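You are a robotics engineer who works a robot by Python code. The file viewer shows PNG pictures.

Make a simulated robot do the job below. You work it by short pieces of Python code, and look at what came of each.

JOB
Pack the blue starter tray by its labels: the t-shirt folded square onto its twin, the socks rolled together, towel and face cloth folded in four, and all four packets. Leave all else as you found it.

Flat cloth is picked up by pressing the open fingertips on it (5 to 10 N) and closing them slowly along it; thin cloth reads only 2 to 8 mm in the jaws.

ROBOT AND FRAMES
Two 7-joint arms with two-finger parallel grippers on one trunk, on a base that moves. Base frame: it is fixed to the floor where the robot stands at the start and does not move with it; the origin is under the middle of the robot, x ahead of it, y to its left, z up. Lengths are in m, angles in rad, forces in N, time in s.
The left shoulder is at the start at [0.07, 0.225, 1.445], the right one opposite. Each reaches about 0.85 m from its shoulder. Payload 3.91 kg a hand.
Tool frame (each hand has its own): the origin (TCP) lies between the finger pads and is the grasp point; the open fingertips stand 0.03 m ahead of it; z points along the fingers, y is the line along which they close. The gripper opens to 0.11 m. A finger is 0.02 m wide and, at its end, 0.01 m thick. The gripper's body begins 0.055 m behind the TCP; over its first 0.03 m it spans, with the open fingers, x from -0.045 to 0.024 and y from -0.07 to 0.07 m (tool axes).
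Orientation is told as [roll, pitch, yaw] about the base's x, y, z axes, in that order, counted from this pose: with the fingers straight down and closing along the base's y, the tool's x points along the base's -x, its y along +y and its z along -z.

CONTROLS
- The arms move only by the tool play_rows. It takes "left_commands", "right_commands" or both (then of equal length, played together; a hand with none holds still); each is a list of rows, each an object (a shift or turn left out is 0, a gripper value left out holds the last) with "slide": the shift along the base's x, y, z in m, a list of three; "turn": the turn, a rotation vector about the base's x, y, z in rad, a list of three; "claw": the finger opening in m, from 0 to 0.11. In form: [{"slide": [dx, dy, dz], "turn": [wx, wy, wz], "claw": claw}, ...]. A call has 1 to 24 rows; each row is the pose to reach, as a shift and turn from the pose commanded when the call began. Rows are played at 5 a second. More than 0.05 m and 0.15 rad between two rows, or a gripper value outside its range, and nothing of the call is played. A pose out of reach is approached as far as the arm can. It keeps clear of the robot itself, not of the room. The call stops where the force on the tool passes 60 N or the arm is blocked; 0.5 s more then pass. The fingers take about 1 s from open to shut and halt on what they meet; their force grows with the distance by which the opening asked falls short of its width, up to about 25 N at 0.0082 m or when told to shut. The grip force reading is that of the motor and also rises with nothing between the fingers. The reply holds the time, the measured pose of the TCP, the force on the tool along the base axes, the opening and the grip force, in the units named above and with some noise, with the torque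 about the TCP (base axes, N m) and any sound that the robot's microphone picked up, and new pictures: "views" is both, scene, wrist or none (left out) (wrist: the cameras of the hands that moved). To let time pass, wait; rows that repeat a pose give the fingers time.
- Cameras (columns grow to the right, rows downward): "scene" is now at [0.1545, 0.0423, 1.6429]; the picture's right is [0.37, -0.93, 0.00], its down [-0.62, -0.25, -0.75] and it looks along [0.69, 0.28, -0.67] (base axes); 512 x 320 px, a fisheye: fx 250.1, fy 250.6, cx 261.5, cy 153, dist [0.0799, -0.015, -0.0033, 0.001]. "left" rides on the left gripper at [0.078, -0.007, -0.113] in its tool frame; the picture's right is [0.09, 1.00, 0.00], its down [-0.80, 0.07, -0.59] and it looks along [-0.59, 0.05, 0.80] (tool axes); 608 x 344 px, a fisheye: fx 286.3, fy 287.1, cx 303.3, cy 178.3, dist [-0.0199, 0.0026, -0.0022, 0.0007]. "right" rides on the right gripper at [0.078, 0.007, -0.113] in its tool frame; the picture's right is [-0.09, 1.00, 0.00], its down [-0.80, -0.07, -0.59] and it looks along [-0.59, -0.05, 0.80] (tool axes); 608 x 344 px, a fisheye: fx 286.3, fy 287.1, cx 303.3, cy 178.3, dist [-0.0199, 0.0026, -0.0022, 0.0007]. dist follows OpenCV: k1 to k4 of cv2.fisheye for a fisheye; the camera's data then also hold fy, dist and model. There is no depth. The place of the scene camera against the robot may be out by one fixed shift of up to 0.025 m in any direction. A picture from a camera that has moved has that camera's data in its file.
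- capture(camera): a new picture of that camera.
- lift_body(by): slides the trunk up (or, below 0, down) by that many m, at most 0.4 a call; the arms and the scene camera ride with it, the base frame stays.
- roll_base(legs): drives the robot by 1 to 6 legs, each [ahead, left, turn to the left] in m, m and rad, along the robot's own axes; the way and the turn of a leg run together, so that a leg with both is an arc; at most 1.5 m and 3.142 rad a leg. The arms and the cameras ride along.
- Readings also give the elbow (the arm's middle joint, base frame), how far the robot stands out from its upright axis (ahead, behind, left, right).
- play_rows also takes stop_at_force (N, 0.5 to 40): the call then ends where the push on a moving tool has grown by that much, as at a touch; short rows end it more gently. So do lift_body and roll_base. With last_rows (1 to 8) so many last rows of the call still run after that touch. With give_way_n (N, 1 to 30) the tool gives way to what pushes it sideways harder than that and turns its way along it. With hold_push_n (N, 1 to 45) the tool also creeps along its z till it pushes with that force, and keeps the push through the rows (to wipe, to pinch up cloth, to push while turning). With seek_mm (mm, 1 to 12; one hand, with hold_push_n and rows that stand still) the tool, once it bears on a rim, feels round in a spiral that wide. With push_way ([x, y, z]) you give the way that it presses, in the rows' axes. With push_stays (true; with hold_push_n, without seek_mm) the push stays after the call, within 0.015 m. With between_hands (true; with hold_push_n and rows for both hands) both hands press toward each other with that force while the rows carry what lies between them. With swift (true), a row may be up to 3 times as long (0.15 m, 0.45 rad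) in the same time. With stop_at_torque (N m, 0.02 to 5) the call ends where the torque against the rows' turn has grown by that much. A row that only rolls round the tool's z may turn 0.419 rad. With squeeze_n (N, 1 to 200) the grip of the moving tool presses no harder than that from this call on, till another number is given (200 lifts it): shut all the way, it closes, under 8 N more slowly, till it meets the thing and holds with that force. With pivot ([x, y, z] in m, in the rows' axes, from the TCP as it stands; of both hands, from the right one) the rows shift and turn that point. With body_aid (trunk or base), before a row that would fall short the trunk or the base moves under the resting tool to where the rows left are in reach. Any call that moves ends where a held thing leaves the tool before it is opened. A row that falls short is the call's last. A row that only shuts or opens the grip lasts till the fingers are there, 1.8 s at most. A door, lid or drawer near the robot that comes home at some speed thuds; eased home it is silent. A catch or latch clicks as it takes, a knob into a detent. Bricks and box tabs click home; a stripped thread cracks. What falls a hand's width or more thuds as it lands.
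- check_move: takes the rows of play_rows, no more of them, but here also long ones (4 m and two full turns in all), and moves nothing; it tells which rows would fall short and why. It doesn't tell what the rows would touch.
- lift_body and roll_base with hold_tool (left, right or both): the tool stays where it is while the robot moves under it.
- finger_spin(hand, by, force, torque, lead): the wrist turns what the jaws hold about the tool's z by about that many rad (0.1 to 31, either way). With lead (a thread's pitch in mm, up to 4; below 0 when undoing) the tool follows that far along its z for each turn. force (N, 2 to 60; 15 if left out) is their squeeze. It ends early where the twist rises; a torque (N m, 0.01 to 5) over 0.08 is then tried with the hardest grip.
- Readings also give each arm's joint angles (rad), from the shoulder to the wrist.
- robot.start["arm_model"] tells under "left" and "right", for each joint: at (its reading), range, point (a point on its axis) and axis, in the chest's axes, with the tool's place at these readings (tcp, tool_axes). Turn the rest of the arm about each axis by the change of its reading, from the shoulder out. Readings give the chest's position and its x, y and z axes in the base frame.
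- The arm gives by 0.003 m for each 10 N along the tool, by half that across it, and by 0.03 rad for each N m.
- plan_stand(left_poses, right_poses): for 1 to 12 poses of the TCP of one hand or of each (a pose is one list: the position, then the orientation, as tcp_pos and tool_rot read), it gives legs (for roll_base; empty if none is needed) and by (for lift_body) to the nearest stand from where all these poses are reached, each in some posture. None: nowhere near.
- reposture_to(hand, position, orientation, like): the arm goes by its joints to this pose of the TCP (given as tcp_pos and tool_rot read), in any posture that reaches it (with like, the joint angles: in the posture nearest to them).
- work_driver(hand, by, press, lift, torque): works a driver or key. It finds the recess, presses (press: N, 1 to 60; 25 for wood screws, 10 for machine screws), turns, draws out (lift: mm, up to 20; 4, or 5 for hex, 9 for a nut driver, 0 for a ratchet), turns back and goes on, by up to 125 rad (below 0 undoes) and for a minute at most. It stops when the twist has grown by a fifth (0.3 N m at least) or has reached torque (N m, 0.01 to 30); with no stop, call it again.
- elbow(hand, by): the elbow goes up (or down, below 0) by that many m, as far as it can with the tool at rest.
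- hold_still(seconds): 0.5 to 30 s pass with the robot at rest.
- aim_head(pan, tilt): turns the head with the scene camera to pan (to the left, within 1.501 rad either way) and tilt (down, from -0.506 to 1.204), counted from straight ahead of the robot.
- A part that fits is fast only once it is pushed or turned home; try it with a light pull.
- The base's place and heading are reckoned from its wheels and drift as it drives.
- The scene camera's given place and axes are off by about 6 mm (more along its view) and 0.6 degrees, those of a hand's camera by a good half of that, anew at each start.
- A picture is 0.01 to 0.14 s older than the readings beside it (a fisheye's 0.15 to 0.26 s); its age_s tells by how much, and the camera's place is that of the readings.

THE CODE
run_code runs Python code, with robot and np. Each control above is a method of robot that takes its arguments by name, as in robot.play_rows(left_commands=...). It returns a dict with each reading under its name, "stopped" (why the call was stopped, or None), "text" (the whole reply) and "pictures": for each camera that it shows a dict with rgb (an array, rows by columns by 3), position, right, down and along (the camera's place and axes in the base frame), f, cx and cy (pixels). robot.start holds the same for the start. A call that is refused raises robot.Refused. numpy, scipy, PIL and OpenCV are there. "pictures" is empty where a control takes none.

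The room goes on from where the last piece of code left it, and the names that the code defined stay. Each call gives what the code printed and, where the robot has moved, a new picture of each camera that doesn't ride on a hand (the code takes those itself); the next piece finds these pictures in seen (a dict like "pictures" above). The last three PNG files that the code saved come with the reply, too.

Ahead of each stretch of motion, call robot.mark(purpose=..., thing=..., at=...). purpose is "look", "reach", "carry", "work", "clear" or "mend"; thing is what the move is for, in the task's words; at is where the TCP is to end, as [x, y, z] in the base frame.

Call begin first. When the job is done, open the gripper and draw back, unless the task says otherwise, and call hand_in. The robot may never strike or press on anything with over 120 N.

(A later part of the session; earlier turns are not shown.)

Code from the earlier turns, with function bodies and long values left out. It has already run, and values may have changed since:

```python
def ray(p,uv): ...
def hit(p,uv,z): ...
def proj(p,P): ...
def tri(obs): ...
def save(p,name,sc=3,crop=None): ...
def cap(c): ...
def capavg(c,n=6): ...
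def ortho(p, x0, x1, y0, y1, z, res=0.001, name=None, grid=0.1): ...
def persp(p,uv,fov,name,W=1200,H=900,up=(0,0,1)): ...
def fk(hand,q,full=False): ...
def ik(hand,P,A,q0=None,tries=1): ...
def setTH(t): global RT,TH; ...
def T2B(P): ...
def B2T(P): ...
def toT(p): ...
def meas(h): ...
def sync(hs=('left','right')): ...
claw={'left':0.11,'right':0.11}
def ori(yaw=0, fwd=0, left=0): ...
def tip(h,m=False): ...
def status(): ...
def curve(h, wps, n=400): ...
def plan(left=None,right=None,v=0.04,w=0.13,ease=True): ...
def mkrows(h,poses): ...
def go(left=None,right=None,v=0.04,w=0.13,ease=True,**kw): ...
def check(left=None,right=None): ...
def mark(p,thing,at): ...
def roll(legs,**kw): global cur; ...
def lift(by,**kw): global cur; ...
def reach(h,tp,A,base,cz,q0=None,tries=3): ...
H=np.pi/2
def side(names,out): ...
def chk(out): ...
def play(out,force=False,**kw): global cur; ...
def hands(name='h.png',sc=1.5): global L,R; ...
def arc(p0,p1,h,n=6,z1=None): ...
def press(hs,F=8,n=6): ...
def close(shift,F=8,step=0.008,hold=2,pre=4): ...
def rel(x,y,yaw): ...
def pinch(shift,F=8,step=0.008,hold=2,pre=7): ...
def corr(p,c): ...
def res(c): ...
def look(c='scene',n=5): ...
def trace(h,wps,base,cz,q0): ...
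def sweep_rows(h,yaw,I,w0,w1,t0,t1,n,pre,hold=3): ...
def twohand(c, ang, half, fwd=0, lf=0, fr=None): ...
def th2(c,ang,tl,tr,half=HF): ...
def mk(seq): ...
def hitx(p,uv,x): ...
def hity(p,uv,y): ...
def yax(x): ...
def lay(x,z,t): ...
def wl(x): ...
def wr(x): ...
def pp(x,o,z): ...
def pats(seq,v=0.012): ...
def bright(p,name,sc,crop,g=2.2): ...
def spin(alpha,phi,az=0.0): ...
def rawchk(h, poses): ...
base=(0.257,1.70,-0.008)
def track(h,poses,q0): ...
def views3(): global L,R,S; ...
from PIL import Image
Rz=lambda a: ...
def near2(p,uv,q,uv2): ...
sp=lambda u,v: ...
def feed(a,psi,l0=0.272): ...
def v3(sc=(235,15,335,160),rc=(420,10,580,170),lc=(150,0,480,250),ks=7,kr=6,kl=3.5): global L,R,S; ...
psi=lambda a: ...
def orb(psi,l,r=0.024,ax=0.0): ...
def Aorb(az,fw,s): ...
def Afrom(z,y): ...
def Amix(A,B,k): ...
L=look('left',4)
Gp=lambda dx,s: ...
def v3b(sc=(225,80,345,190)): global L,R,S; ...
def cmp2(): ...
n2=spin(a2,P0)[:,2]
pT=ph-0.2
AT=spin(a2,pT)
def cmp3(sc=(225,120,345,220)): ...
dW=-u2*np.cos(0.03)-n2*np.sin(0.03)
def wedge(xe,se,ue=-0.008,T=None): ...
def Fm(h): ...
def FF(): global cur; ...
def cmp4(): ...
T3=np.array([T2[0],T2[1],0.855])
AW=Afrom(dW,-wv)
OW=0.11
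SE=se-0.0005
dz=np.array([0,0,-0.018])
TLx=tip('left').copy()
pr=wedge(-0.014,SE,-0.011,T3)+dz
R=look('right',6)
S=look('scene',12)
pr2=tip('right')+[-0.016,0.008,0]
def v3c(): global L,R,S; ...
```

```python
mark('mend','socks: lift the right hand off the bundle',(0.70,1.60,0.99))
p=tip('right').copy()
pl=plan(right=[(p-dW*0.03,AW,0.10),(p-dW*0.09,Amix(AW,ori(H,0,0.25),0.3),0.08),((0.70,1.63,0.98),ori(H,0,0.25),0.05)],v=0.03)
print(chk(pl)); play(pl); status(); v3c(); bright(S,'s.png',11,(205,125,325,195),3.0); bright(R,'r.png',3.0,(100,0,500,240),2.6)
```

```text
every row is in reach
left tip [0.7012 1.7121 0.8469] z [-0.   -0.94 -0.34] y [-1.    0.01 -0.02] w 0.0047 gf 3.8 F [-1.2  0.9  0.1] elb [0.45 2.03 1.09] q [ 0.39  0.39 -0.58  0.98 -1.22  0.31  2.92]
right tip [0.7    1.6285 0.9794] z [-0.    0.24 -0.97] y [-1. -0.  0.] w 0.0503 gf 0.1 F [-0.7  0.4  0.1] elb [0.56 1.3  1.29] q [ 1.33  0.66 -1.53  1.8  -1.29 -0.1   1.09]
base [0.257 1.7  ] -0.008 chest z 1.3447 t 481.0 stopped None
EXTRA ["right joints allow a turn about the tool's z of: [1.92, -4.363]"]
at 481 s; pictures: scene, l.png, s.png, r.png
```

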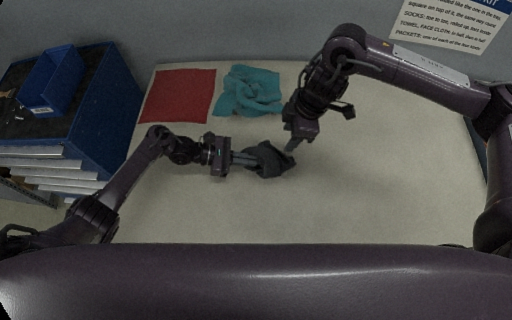

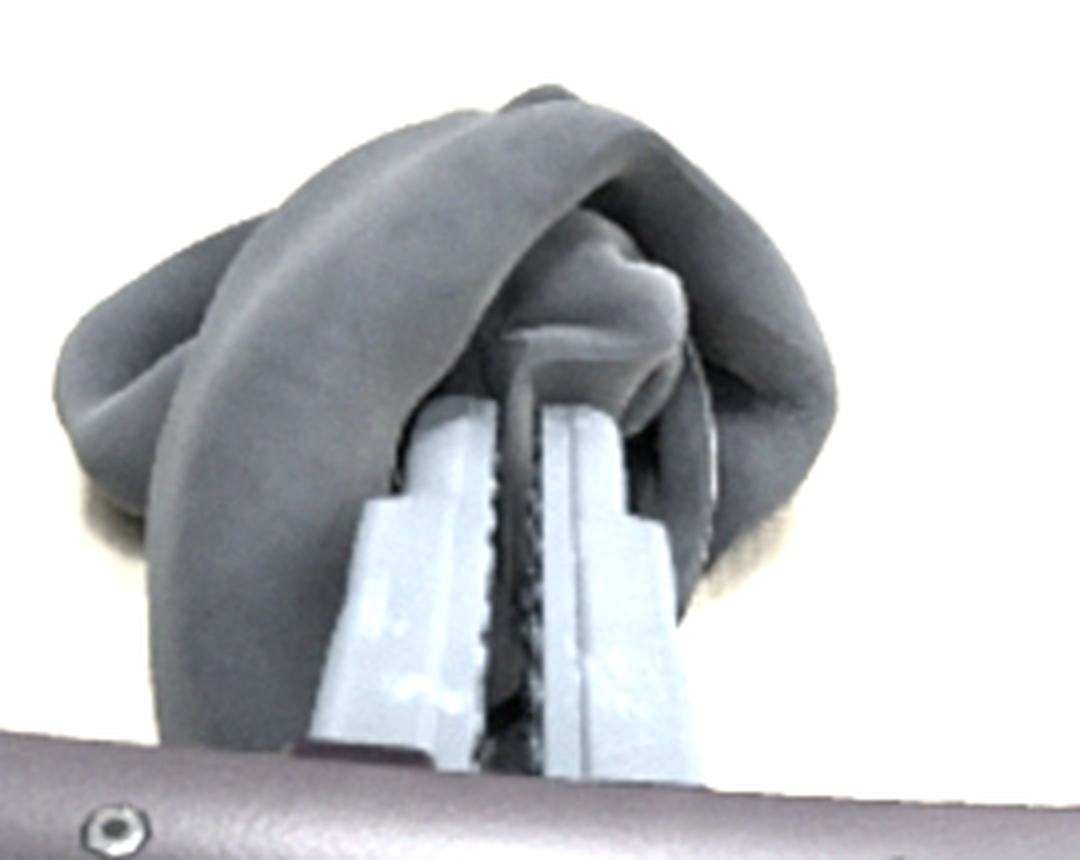

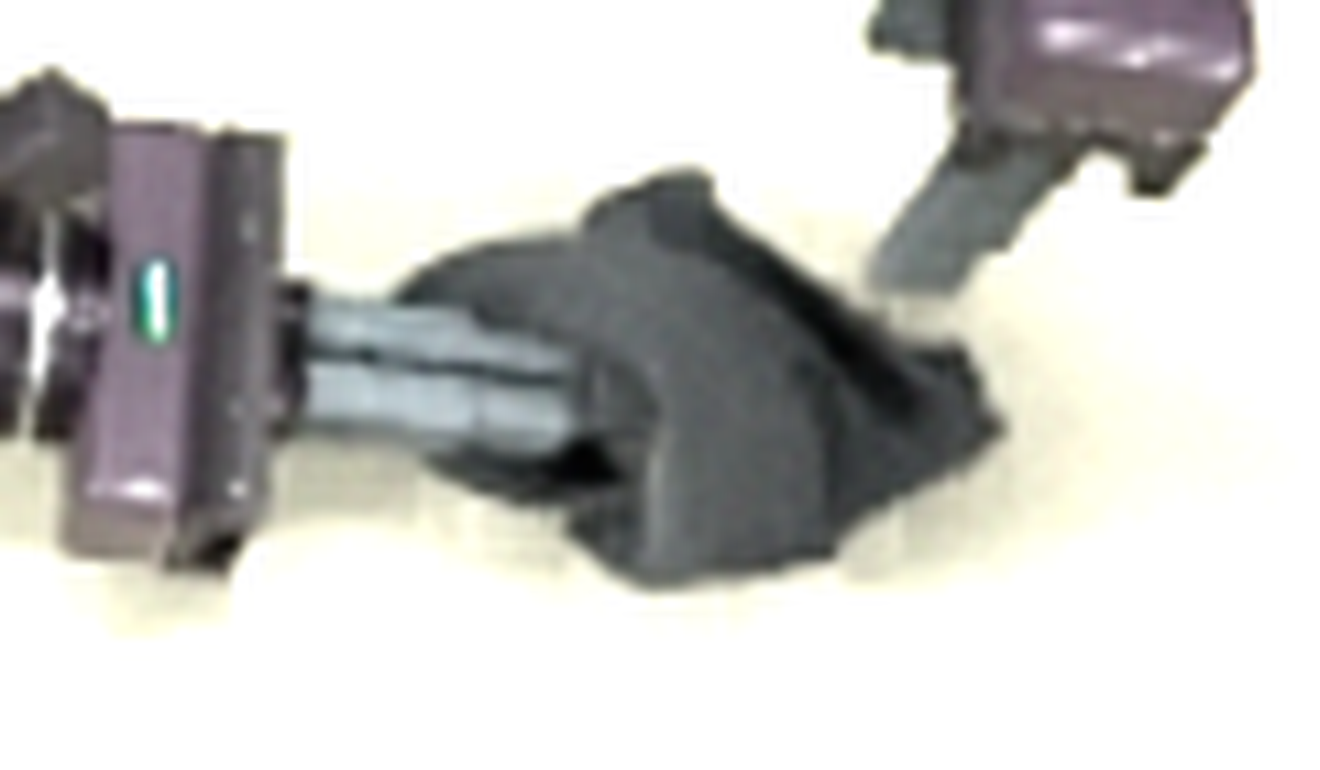

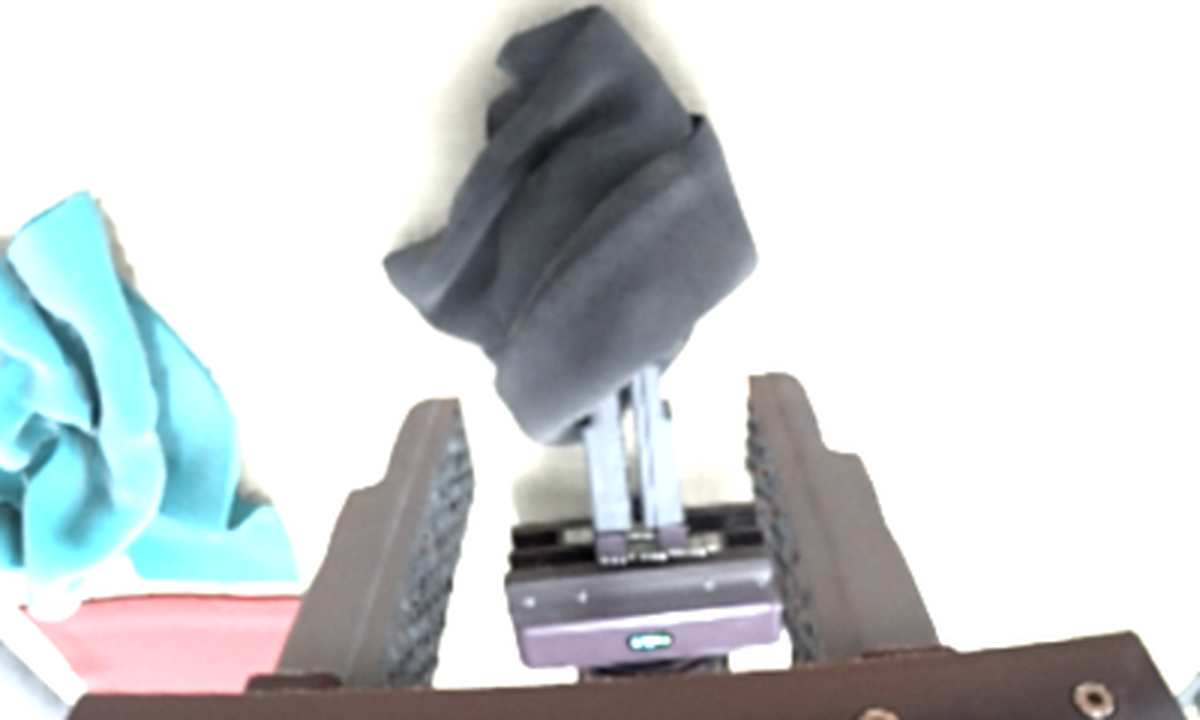

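```python
mark('mend','socks: draw the two apart',(0.70,1.78,1.0))
oL=lambda a: spin(a,pT)
pl=plan(left=[((0.70,1.73,0.875),oL(0.45),0.0),((0.70,1.765,0.94),oL(0.7),0.0),((0.70,1.78,1.0),oL(0.9),0.0)],
        right=[((0.70,1.62,0.985),ori(H,0,0.27),0.05),((0.70,1.60,0.99),ori(H,0,0.32),0.05),((0.70,1.59,0.99),ori(H,0,0.35),0.05)],v=0.018)
print(chk(pl)); play(pl,squeeze_n=200); cur=robot.hold_still(seconds=0.6); status(); v3c(); bright(S,'s.png',8,(190,90,340,200),2.6); bright(R,'r.png',2.4,(60,0,548,260),2.2); bright(L,'l.png',2.4,(60,0,548,260),2.2)
```

```text
left hand would fall short: row 4, 5, 6, 7, 8, 9, 10, 11 (row 4: joint 5, 7 at its end (1 is at the shoulder); short by 0.014 m and 0.035 rad; another posture of the arm reaches the last pose; with body_aid the robot looks for a place from which the rows are in reach)
Traceback (most recent call last):
  File "code142", line 5, in <module>
    print(chk(pl)); play(pl,squeeze_n=200); cur=robot.hold_still(seconds=0.6); status(); v3c(); bright(S,'s.png',8,(190,90,340,200),2.6); bright(R,'r.png',2.4,(60,0,548,260),2.2); bright(L,'l.png',2.4,(60,0,548,260),2.2)
                    ~~~~^^^^^^^^^^^^^^^^^^
  File "code15", line 14, in play
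    if 'every row is in reach' not in t: raise RuntimeError(t)
                                         ^^^^^^^^^^^^^^^^^^^^^
RuntimeError: left hand would fall short: row 4, 5, 6, 7, 8, 9, 10, 11 (row 4: joint 5, 7 at its end (1 is at the shoulder); short by 0.014 m and 0.035 rad; another posture of the arm reaches the last pose; with body_aid the robot looks for a place from which the rows are in reach)
at 481 s; pictures: scene
```

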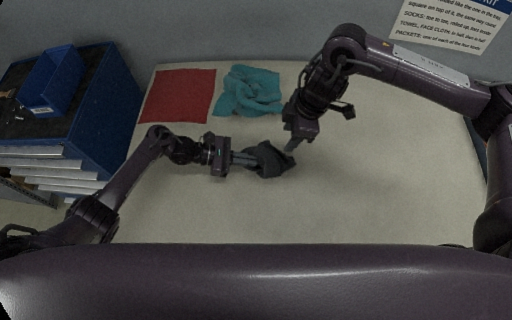

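```python
cz=1.3447; qL=[0.39,0.39,-0.58,0.98,-1.22,0.31,2.92]
for dphi in (1.0,1.57,2.4,3.14):
    P=[((0.70,1.715+0.065*k,0.85+0.17*k),spin(0.35+0.65*k,pT+dphi*max(0,k-0.1)/0.9)) for k in np.linspace(0.1,1,6)]
    print(dphi)
    for q,e,el in track('left',P,qL)[1::2]: print('  ',np.round(q,2),round(e,4),np.round(el,2))
for yw in (0,-H,-np.pi,H):
    print(yw,reach('left',(0.72,1.8,1.0),ori(yw,0.3),base,1.3447,None,1))
```

```text
1.0
   [ 0.29  0.47 -0.41  1.36 -1.3   0.01  2.97] 0.0 [0.42 2.05 1.09]
   [ 0.38  0.59 -0.44  1.66 -1.41 -0.15  2.92] 0.0 [0.44 2.08 1.12]
   [ 0.77  0.79 -0.78  1.85 -1.44 -0.08  2.9 ] 0.0 [0.49 2.12 1.2 ]
1.57
   [ 0.29  0.48 -0.42  1.36 -1.29  0.02  2.86] 0.0 [0.42 2.05 1.09]
   [ 0.4   0.62 -0.48  1.67 -1.37 -0.12  2.59] 0.0 [0.44 2.09 1.12]
   [ 0.77  0.79 -0.78  1.85 -1.44 -0.08  2.33] 0.0 [0.49 2.12 1.2 ]
2.4
   [ 0.3   0.49 -0.45  1.37 -1.27  0.04  2.71] 0.0 [0.42 2.06 1.09]
   [ 0.43  0.66 -0.55  1.68 -1.32 -0.08  2.12] 0.0 [0.44 2.1  1.13]
   [ 0.77  0.79 -0.78  1.85 -1.44 -0.08  1.5 ] 0.0 [0.49 2.12 1.2 ]
3.14
   [ 0.31  0.51 -0.48  1.37 -1.25  0.06  2.57] 0.0 [0.42 2.06 1.1 ]
   [ 0.47  0.7  -0.61  1.69 -1.27 -0.04  1.69] 0.0 [0.45 2.11 1.14]
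   [ 0.77  0.79 -0.77  1.85 -1.44 -0.08  0.76] 0.0 [0.49 2.12 1.2 ]
0 (np.float64(0.0), array([ 0.08,  0.13, -0.43,  2.07,  0.08, -1.82,  0.38]), array([0.37, 1.95, 1.05]))
-1.5707963267948966 (np.float64(0.0), array([ 0.03, -0.06, -0.23,  2.06, -0.46, -1.84, -0.9 ]), array([0.35, 1.9 , 1.05]))
-3.141592653589793 (np.float64(0.0), array([ 0.04, -0.26, -0.05,  2.02, -0.94, -1.9 , -2.23]), array([0.36, 1.84, 1.06]))
1.5707963267948966 (np.float64(0.0), array([ 0.19,  0.27, -0.63,  2.05,  0.57, -1.85,  1.69]), array([0.4 , 1.99, 1.06]))
at 481 s; pictures: none, as the robot has not moved
```

```python
ks=np.linspace(0.1,1,6)
WL=[((0.70,1.715+0.065*k,0.85+0.16*k),spin(0.35+0.65*k,pT+3.1*max(0,k-0.1)/0.9),0.0) for k in ks]
WR=[((0.70,1.628-0.04*k,0.98+0.01*k),ori(H,0,0.25+0.1*k),0.05) for k in ks]
pl=plan(left=WL,right=WR,v=0.018,w=0.14)
print(chk(pl)); play(pl,squeeze_n=200); cur=robot.hold_still(seconds=0.6); status(); v3c(); bright(S,'s.png',8,(190,90,340,200),2.6); bright(R,'r.png',2.4,(60,0,548,260),2.2); bright(L,'l.png',2.4,(60,0,548,260),2.2)
```

```text
every row is in reach
left tip [0.7003 1.7793 1.009 ] z [ 0.   -0.54 -0.84] y [ 1.    0.01 -0.01] w 0.0043 gf 4.3 F [ 0.4 -0.3 -0.4] elb [0.5  2.14 1.23] q [ 0.95  0.88 -1.06  1.88 -1.25  0.    0.86]
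right tip [0.6997 1.5875 0.9892] z [-0.01  0.34 -0.94] y [-1. -0.  0.] w 0.0503 gf 0.0 F [-1.   0.6  0.6] elb [0.53 1.26 1.29] q [ 1.3   0.86 -1.48  1.87 -1.22 -0.    0.96]
base [0.257 1.7  ] -0.008 chest z 1.3437 t 487.3 stopped None
at 487 s; pictures: scene, s.png, r.png, l.png
```

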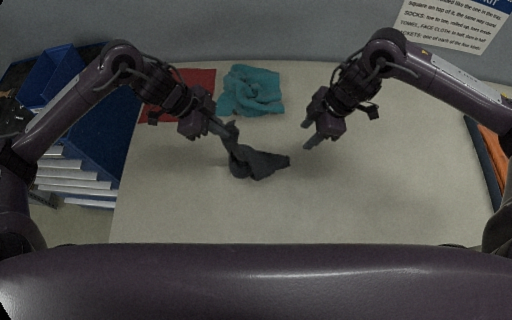

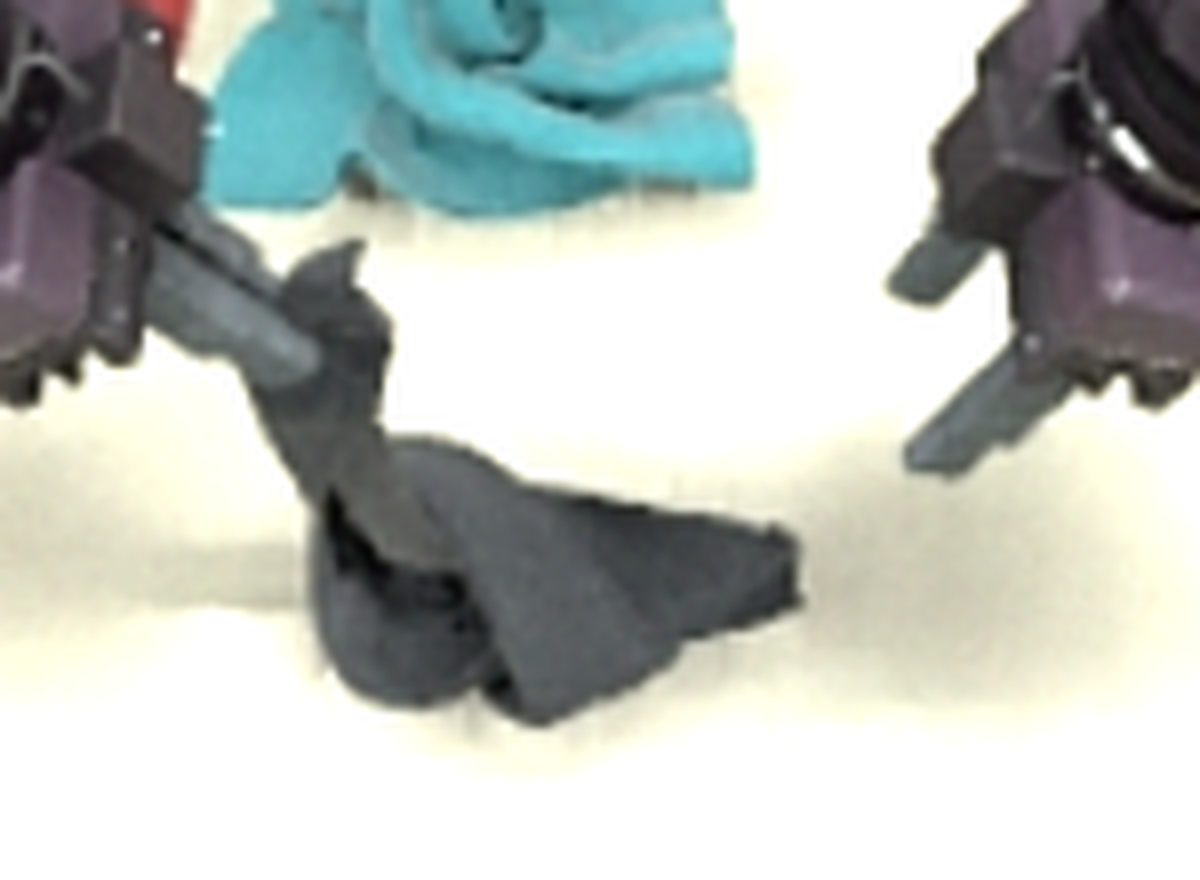

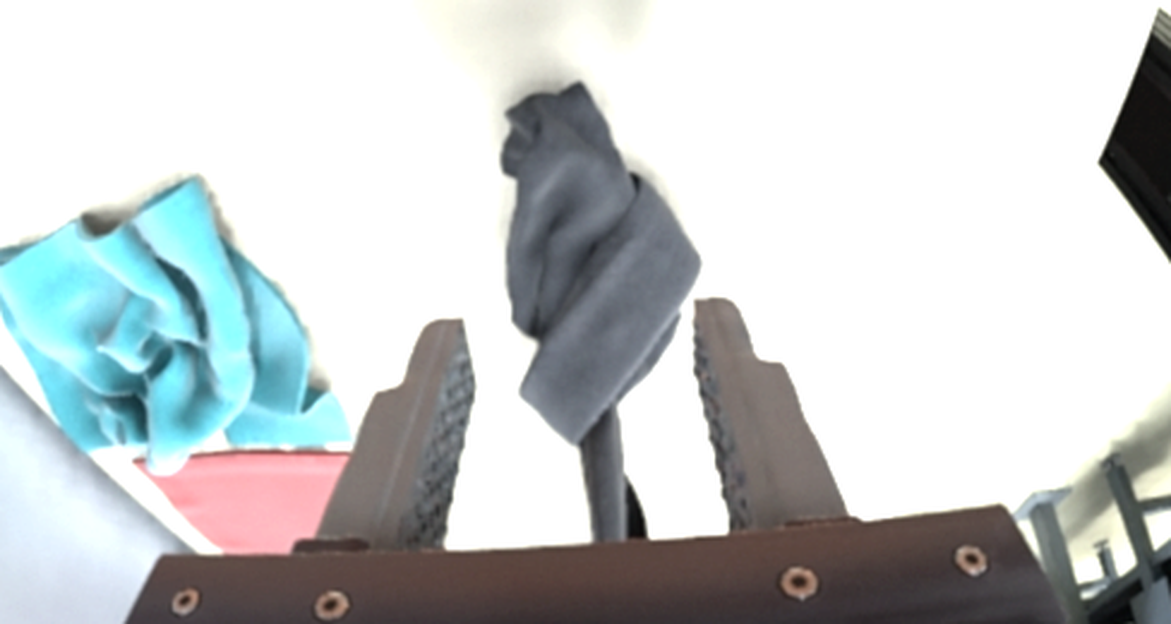

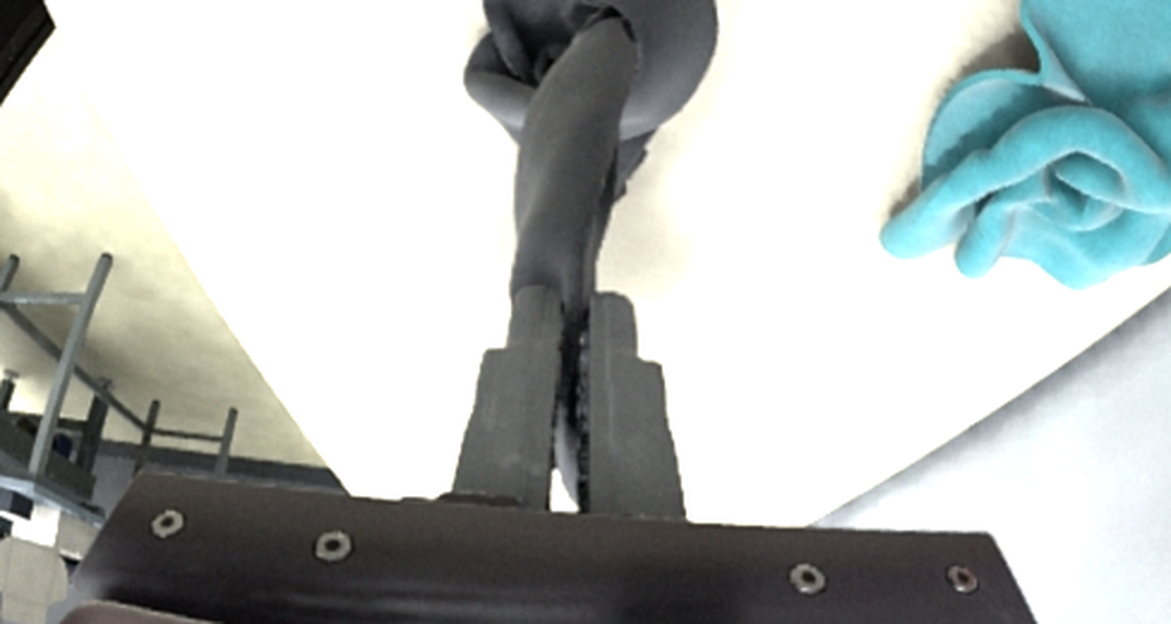

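```python
for nm,(u,v) in dict(corner=(700,262),c2=(640,178),in1=(665,255),top=(575,440),cuff=(580,85),edge=(680,315)).items():
    print(nm,[np.round(hit(R,(60+u/2.4,v/2.4),z)[0],3) for z in (0.828,0.85)])
ortho(R,0.58,0.82,1.58,1.84,0.83,0.0003,'o.png',0.02)
im=np.array(Image.open('o.png')).astype(float); Image.fromarray(np.clip(im*1.8,0,255).astype('uint8')).save('o.png')
```

```text
corner [array([0.642, 1.717, 0.828]), array([0.646, 1.697, 0.85 ])]
c2 [array([0.673, 1.659, 0.828]), array([0.675, 1.643, 0.85 ])]
in1 [array([0.661, 1.711, 0.828]), array([0.664, 1.691, 0.85 ])]
top [array([0.724, 1.883, 0.828]), array([0.722, 1.849, 0.85 ])]
cuff [array([0.697, 1.606, 0.828]), array([0.697, 1.595, 0.85 ])]
edge [array([0.652, 1.759, 0.828]), array([0.655, 1.734, 0.85 ])]
at 487 s; pictures: o.png
```

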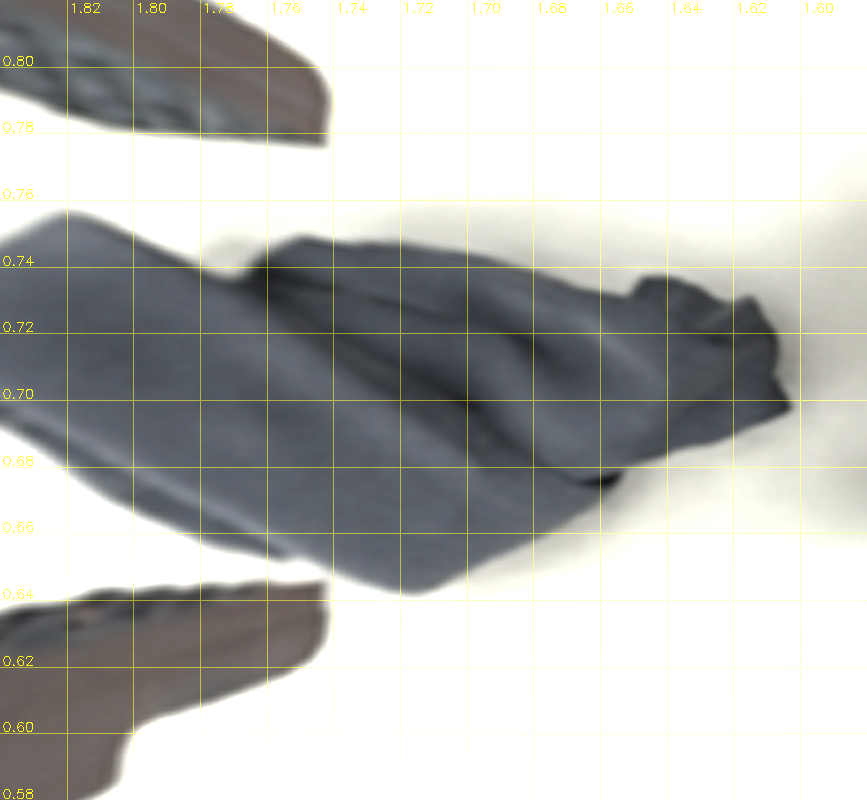

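```python
mark('mend','socks: take the second sock by its leg',(0.651,1.708,0.824))
Ar=ori(H,0,0.15)
pl=plan(right=[((0.66,1.67,0.92),ori(H,0,0.25),0.036),((0.651,1.703,0.86),Ar,0.034),((0.651,1.708,0.834),Ar,0.034)],v=0.03)
print(chk(pl)); play(pl); pinch({'right':(0,0,0)},F=7); status()
v3c(); bright(S,'s.png',8,(190,90,340,200),2.6); bright(R,'r.png',2.4,(60,0,548,260),2.2); bright(L,'l.png',2.4,(60,0,548,260),2.2)
```

```text
every row is in reach
left tip [0.7002 1.78   1.009 ] z [ 0.   -0.54 -0.84] y [ 1.    0.01 -0.01] w 0.0043 gf 3.8 F [-0.3  0.4 -1.1] elb [0.5  2.14 1.23] q [ 0.95  0.88 -1.06  1.88 -1.25  0.    0.86]
right tip [0.6521 1.7084 0.8291] z [ 0.    0.15 -0.99] y [-1.  0.  0.] w 0.0039 gf 6.8 F [-0.3 -1.7  7.2] elb [0.58 1.4  1.21] q [ 1.09  0.32 -1.72  1.51 -1.09 -0.37  1.09]
base [0.257 1.7  ] -0.008 chest z 1.3443 t 497.9 stopped None
EXTRA ["right joints allow a turn about the tool's z of: [2.269, -4.538]"]
at 498 s; pictures: scene, s.png, r.png, l.png
```

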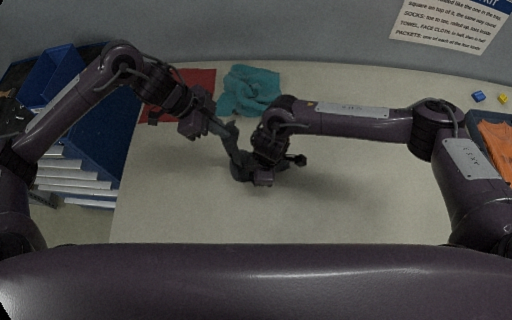

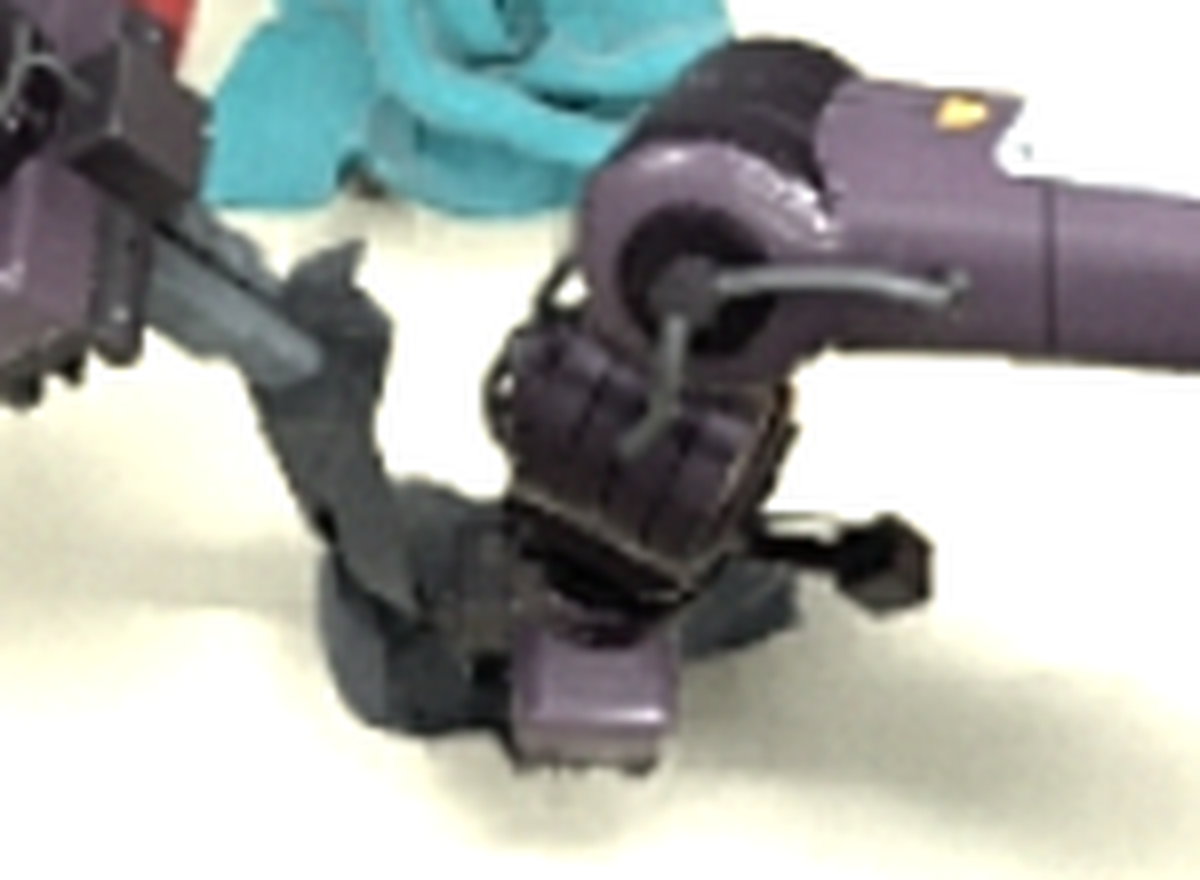

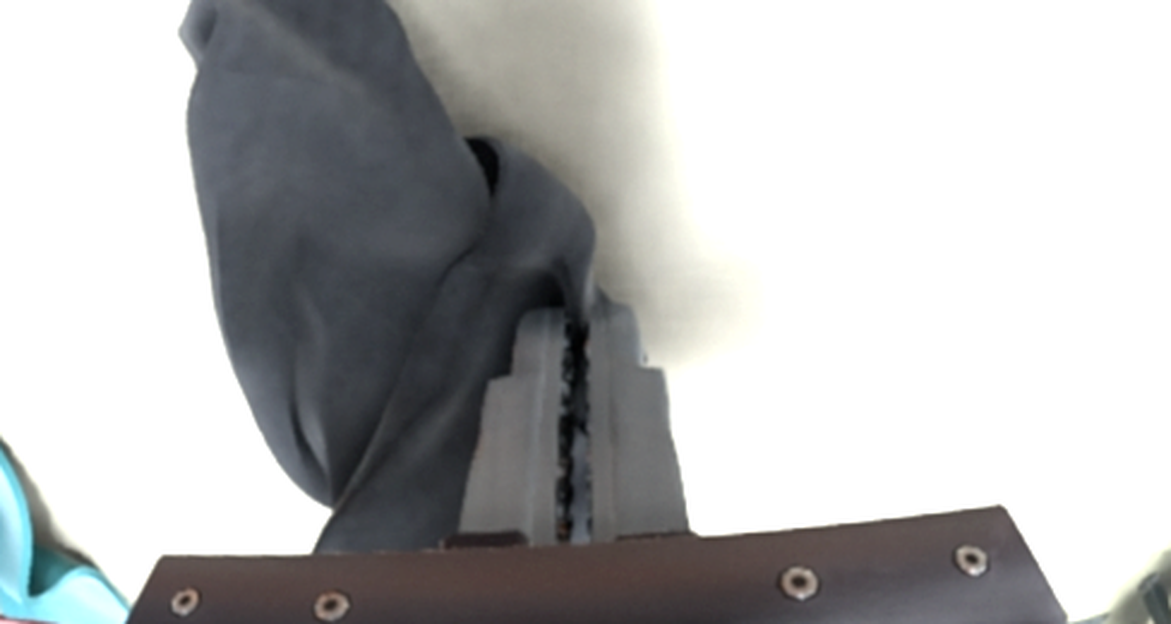

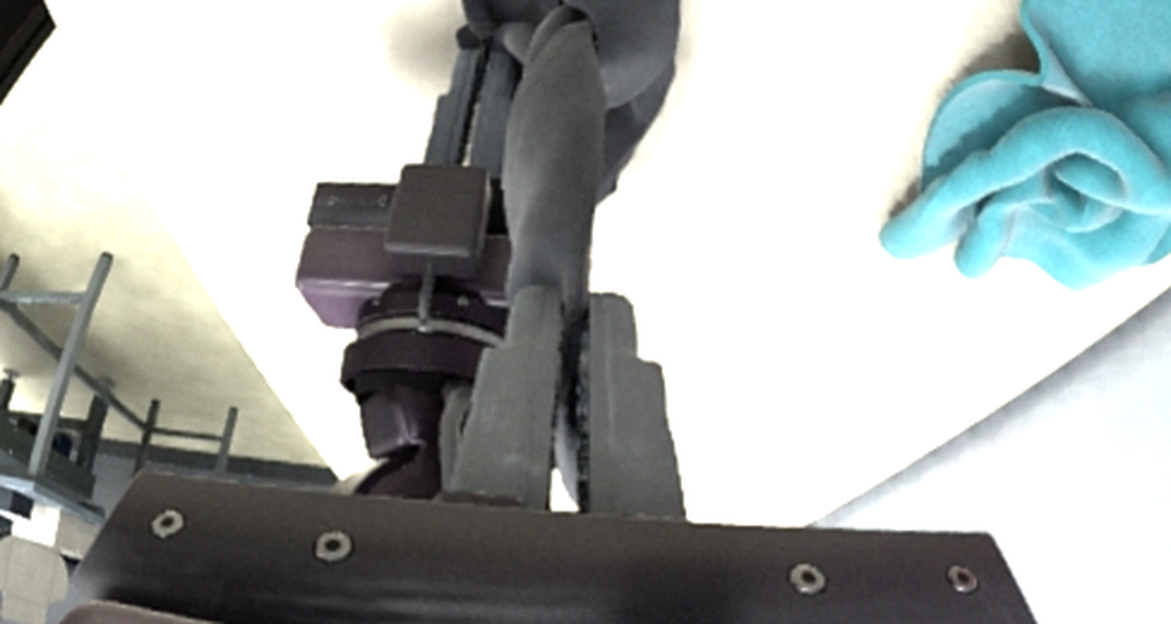

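```python
import inspect
print(status())
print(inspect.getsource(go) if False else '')
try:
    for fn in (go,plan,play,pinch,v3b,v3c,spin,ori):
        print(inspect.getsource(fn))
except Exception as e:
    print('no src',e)
v3c()
```

```text
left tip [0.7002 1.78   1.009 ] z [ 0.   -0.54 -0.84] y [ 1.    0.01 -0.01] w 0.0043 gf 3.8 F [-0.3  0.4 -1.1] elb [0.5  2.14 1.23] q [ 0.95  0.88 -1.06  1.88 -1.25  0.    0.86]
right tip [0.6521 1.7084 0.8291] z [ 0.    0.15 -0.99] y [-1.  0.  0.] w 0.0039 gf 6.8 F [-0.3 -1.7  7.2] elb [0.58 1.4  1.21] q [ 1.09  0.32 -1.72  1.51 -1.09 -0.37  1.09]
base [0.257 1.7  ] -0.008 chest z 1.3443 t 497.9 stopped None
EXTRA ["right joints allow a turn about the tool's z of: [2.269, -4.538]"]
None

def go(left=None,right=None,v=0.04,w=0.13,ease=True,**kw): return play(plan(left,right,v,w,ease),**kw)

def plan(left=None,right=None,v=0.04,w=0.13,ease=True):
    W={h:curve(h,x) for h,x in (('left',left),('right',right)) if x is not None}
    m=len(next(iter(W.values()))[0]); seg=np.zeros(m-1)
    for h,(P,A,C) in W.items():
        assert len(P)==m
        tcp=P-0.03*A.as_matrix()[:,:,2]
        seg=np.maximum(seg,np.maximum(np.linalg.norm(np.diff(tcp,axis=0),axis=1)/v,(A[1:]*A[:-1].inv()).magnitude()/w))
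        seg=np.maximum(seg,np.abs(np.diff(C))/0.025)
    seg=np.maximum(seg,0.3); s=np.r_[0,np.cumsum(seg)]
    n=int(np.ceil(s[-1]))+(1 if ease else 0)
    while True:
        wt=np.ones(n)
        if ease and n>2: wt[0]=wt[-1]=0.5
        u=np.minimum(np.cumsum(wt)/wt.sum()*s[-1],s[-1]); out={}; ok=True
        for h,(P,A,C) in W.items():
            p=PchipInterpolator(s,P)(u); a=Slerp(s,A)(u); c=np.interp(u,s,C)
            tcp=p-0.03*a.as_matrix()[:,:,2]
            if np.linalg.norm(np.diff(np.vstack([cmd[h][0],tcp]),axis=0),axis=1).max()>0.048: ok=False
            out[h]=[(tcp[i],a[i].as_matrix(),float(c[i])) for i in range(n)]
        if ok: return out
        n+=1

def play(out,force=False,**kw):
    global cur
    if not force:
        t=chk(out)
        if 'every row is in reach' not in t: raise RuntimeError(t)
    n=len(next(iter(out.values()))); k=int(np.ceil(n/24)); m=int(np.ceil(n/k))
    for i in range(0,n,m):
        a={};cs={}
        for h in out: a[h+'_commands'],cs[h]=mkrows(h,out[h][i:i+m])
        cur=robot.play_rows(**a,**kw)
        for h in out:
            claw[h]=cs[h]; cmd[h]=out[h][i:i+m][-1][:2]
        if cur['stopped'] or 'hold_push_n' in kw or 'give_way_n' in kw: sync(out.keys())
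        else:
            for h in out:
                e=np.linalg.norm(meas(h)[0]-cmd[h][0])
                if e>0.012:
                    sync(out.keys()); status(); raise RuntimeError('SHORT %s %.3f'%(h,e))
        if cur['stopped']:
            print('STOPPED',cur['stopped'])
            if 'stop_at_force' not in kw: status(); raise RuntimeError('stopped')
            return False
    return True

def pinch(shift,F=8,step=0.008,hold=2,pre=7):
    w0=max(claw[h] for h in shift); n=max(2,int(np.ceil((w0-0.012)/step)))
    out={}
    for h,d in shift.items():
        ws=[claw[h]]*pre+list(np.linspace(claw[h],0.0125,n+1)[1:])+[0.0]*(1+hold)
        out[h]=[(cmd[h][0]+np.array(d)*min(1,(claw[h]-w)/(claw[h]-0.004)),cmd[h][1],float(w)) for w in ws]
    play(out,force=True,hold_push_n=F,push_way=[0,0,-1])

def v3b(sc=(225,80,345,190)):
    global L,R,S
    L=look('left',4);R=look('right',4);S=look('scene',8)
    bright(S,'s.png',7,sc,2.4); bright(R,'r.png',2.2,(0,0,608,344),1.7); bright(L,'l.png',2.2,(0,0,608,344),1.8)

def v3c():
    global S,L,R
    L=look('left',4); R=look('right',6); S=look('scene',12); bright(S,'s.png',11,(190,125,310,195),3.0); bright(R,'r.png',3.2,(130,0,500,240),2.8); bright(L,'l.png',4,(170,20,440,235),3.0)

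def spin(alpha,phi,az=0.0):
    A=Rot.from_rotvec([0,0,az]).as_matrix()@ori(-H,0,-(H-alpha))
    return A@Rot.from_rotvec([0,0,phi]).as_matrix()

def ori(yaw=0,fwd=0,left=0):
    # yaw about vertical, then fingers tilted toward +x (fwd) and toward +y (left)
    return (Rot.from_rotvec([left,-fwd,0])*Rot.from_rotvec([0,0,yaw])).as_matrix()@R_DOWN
at 498 s; pictures: s.png, r.png, l.png
```

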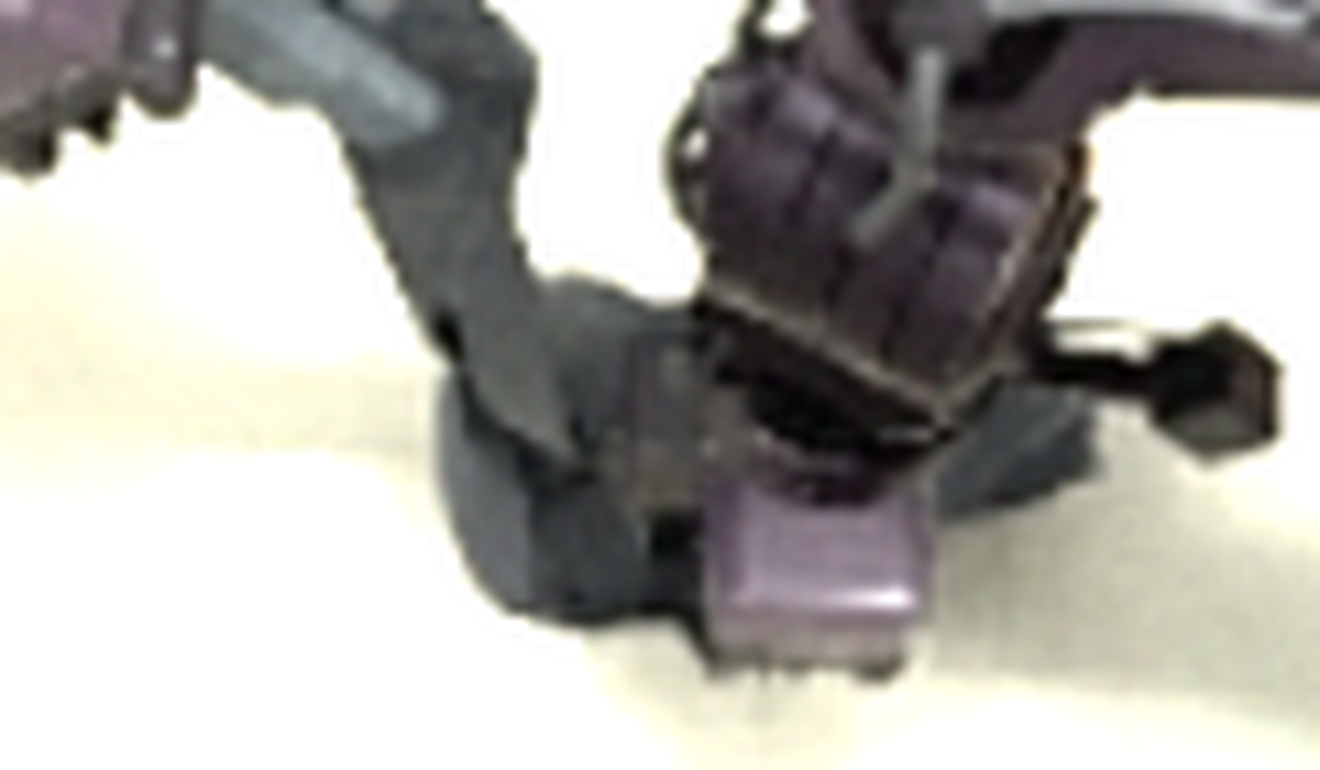

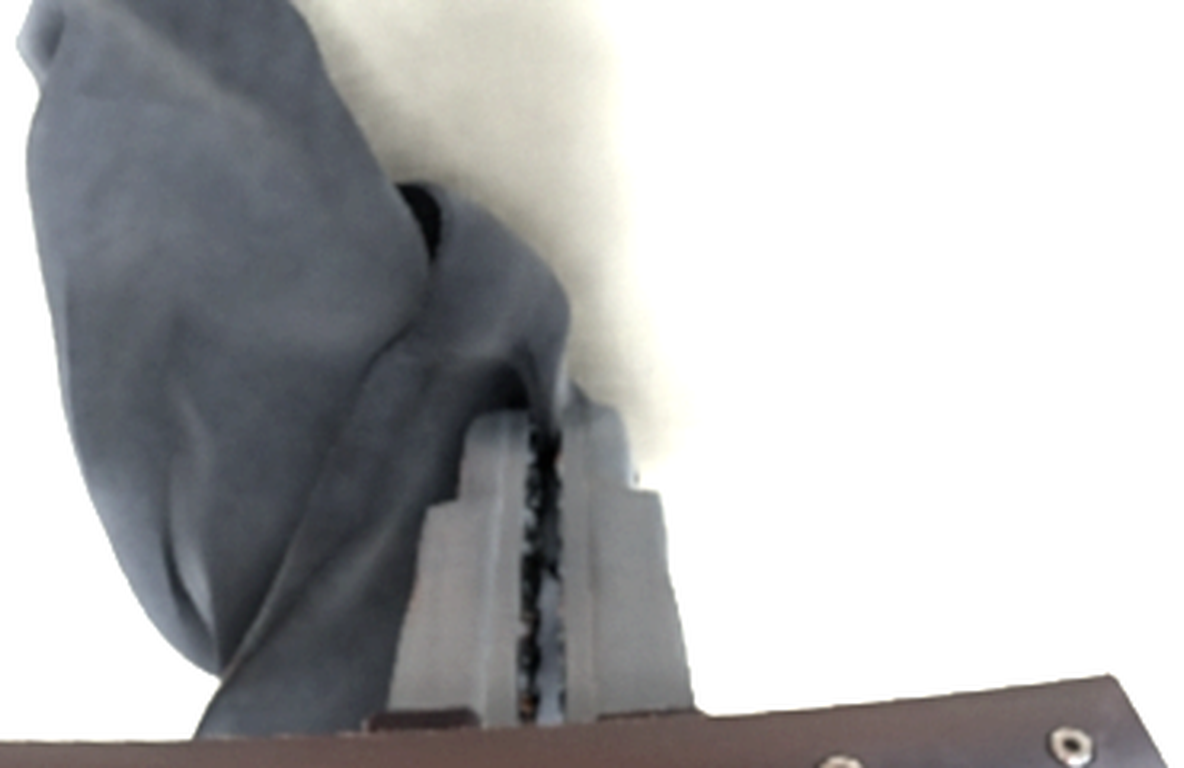

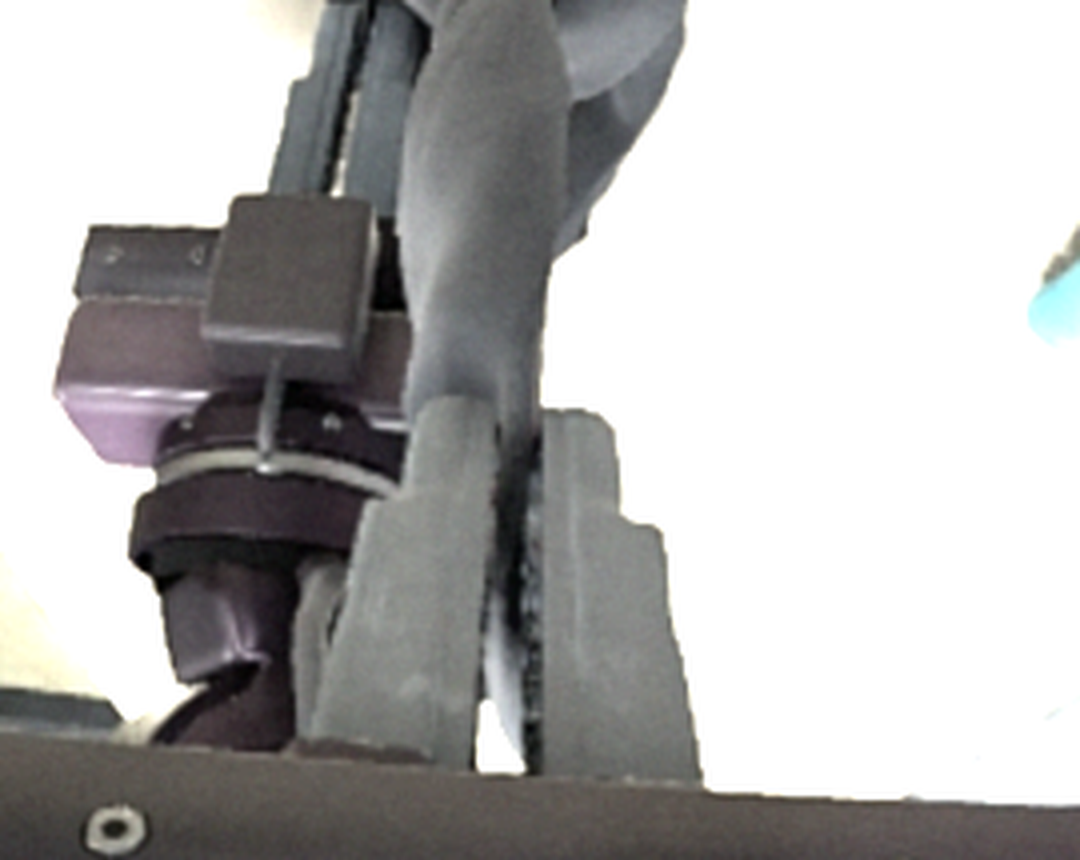

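```python
print(claw)
bright(S,'s.png',2.5,(0,0,512,320),1.3)
bright(R,'r.png',2,(0,0,608,344),1.7); bright(L,'l.png',2,(0,0,608,344),1.8)
```

```text
{'left': 0.0, 'right': 0.0}
at 498 s; pictures: s.png, r.png, l.png
```

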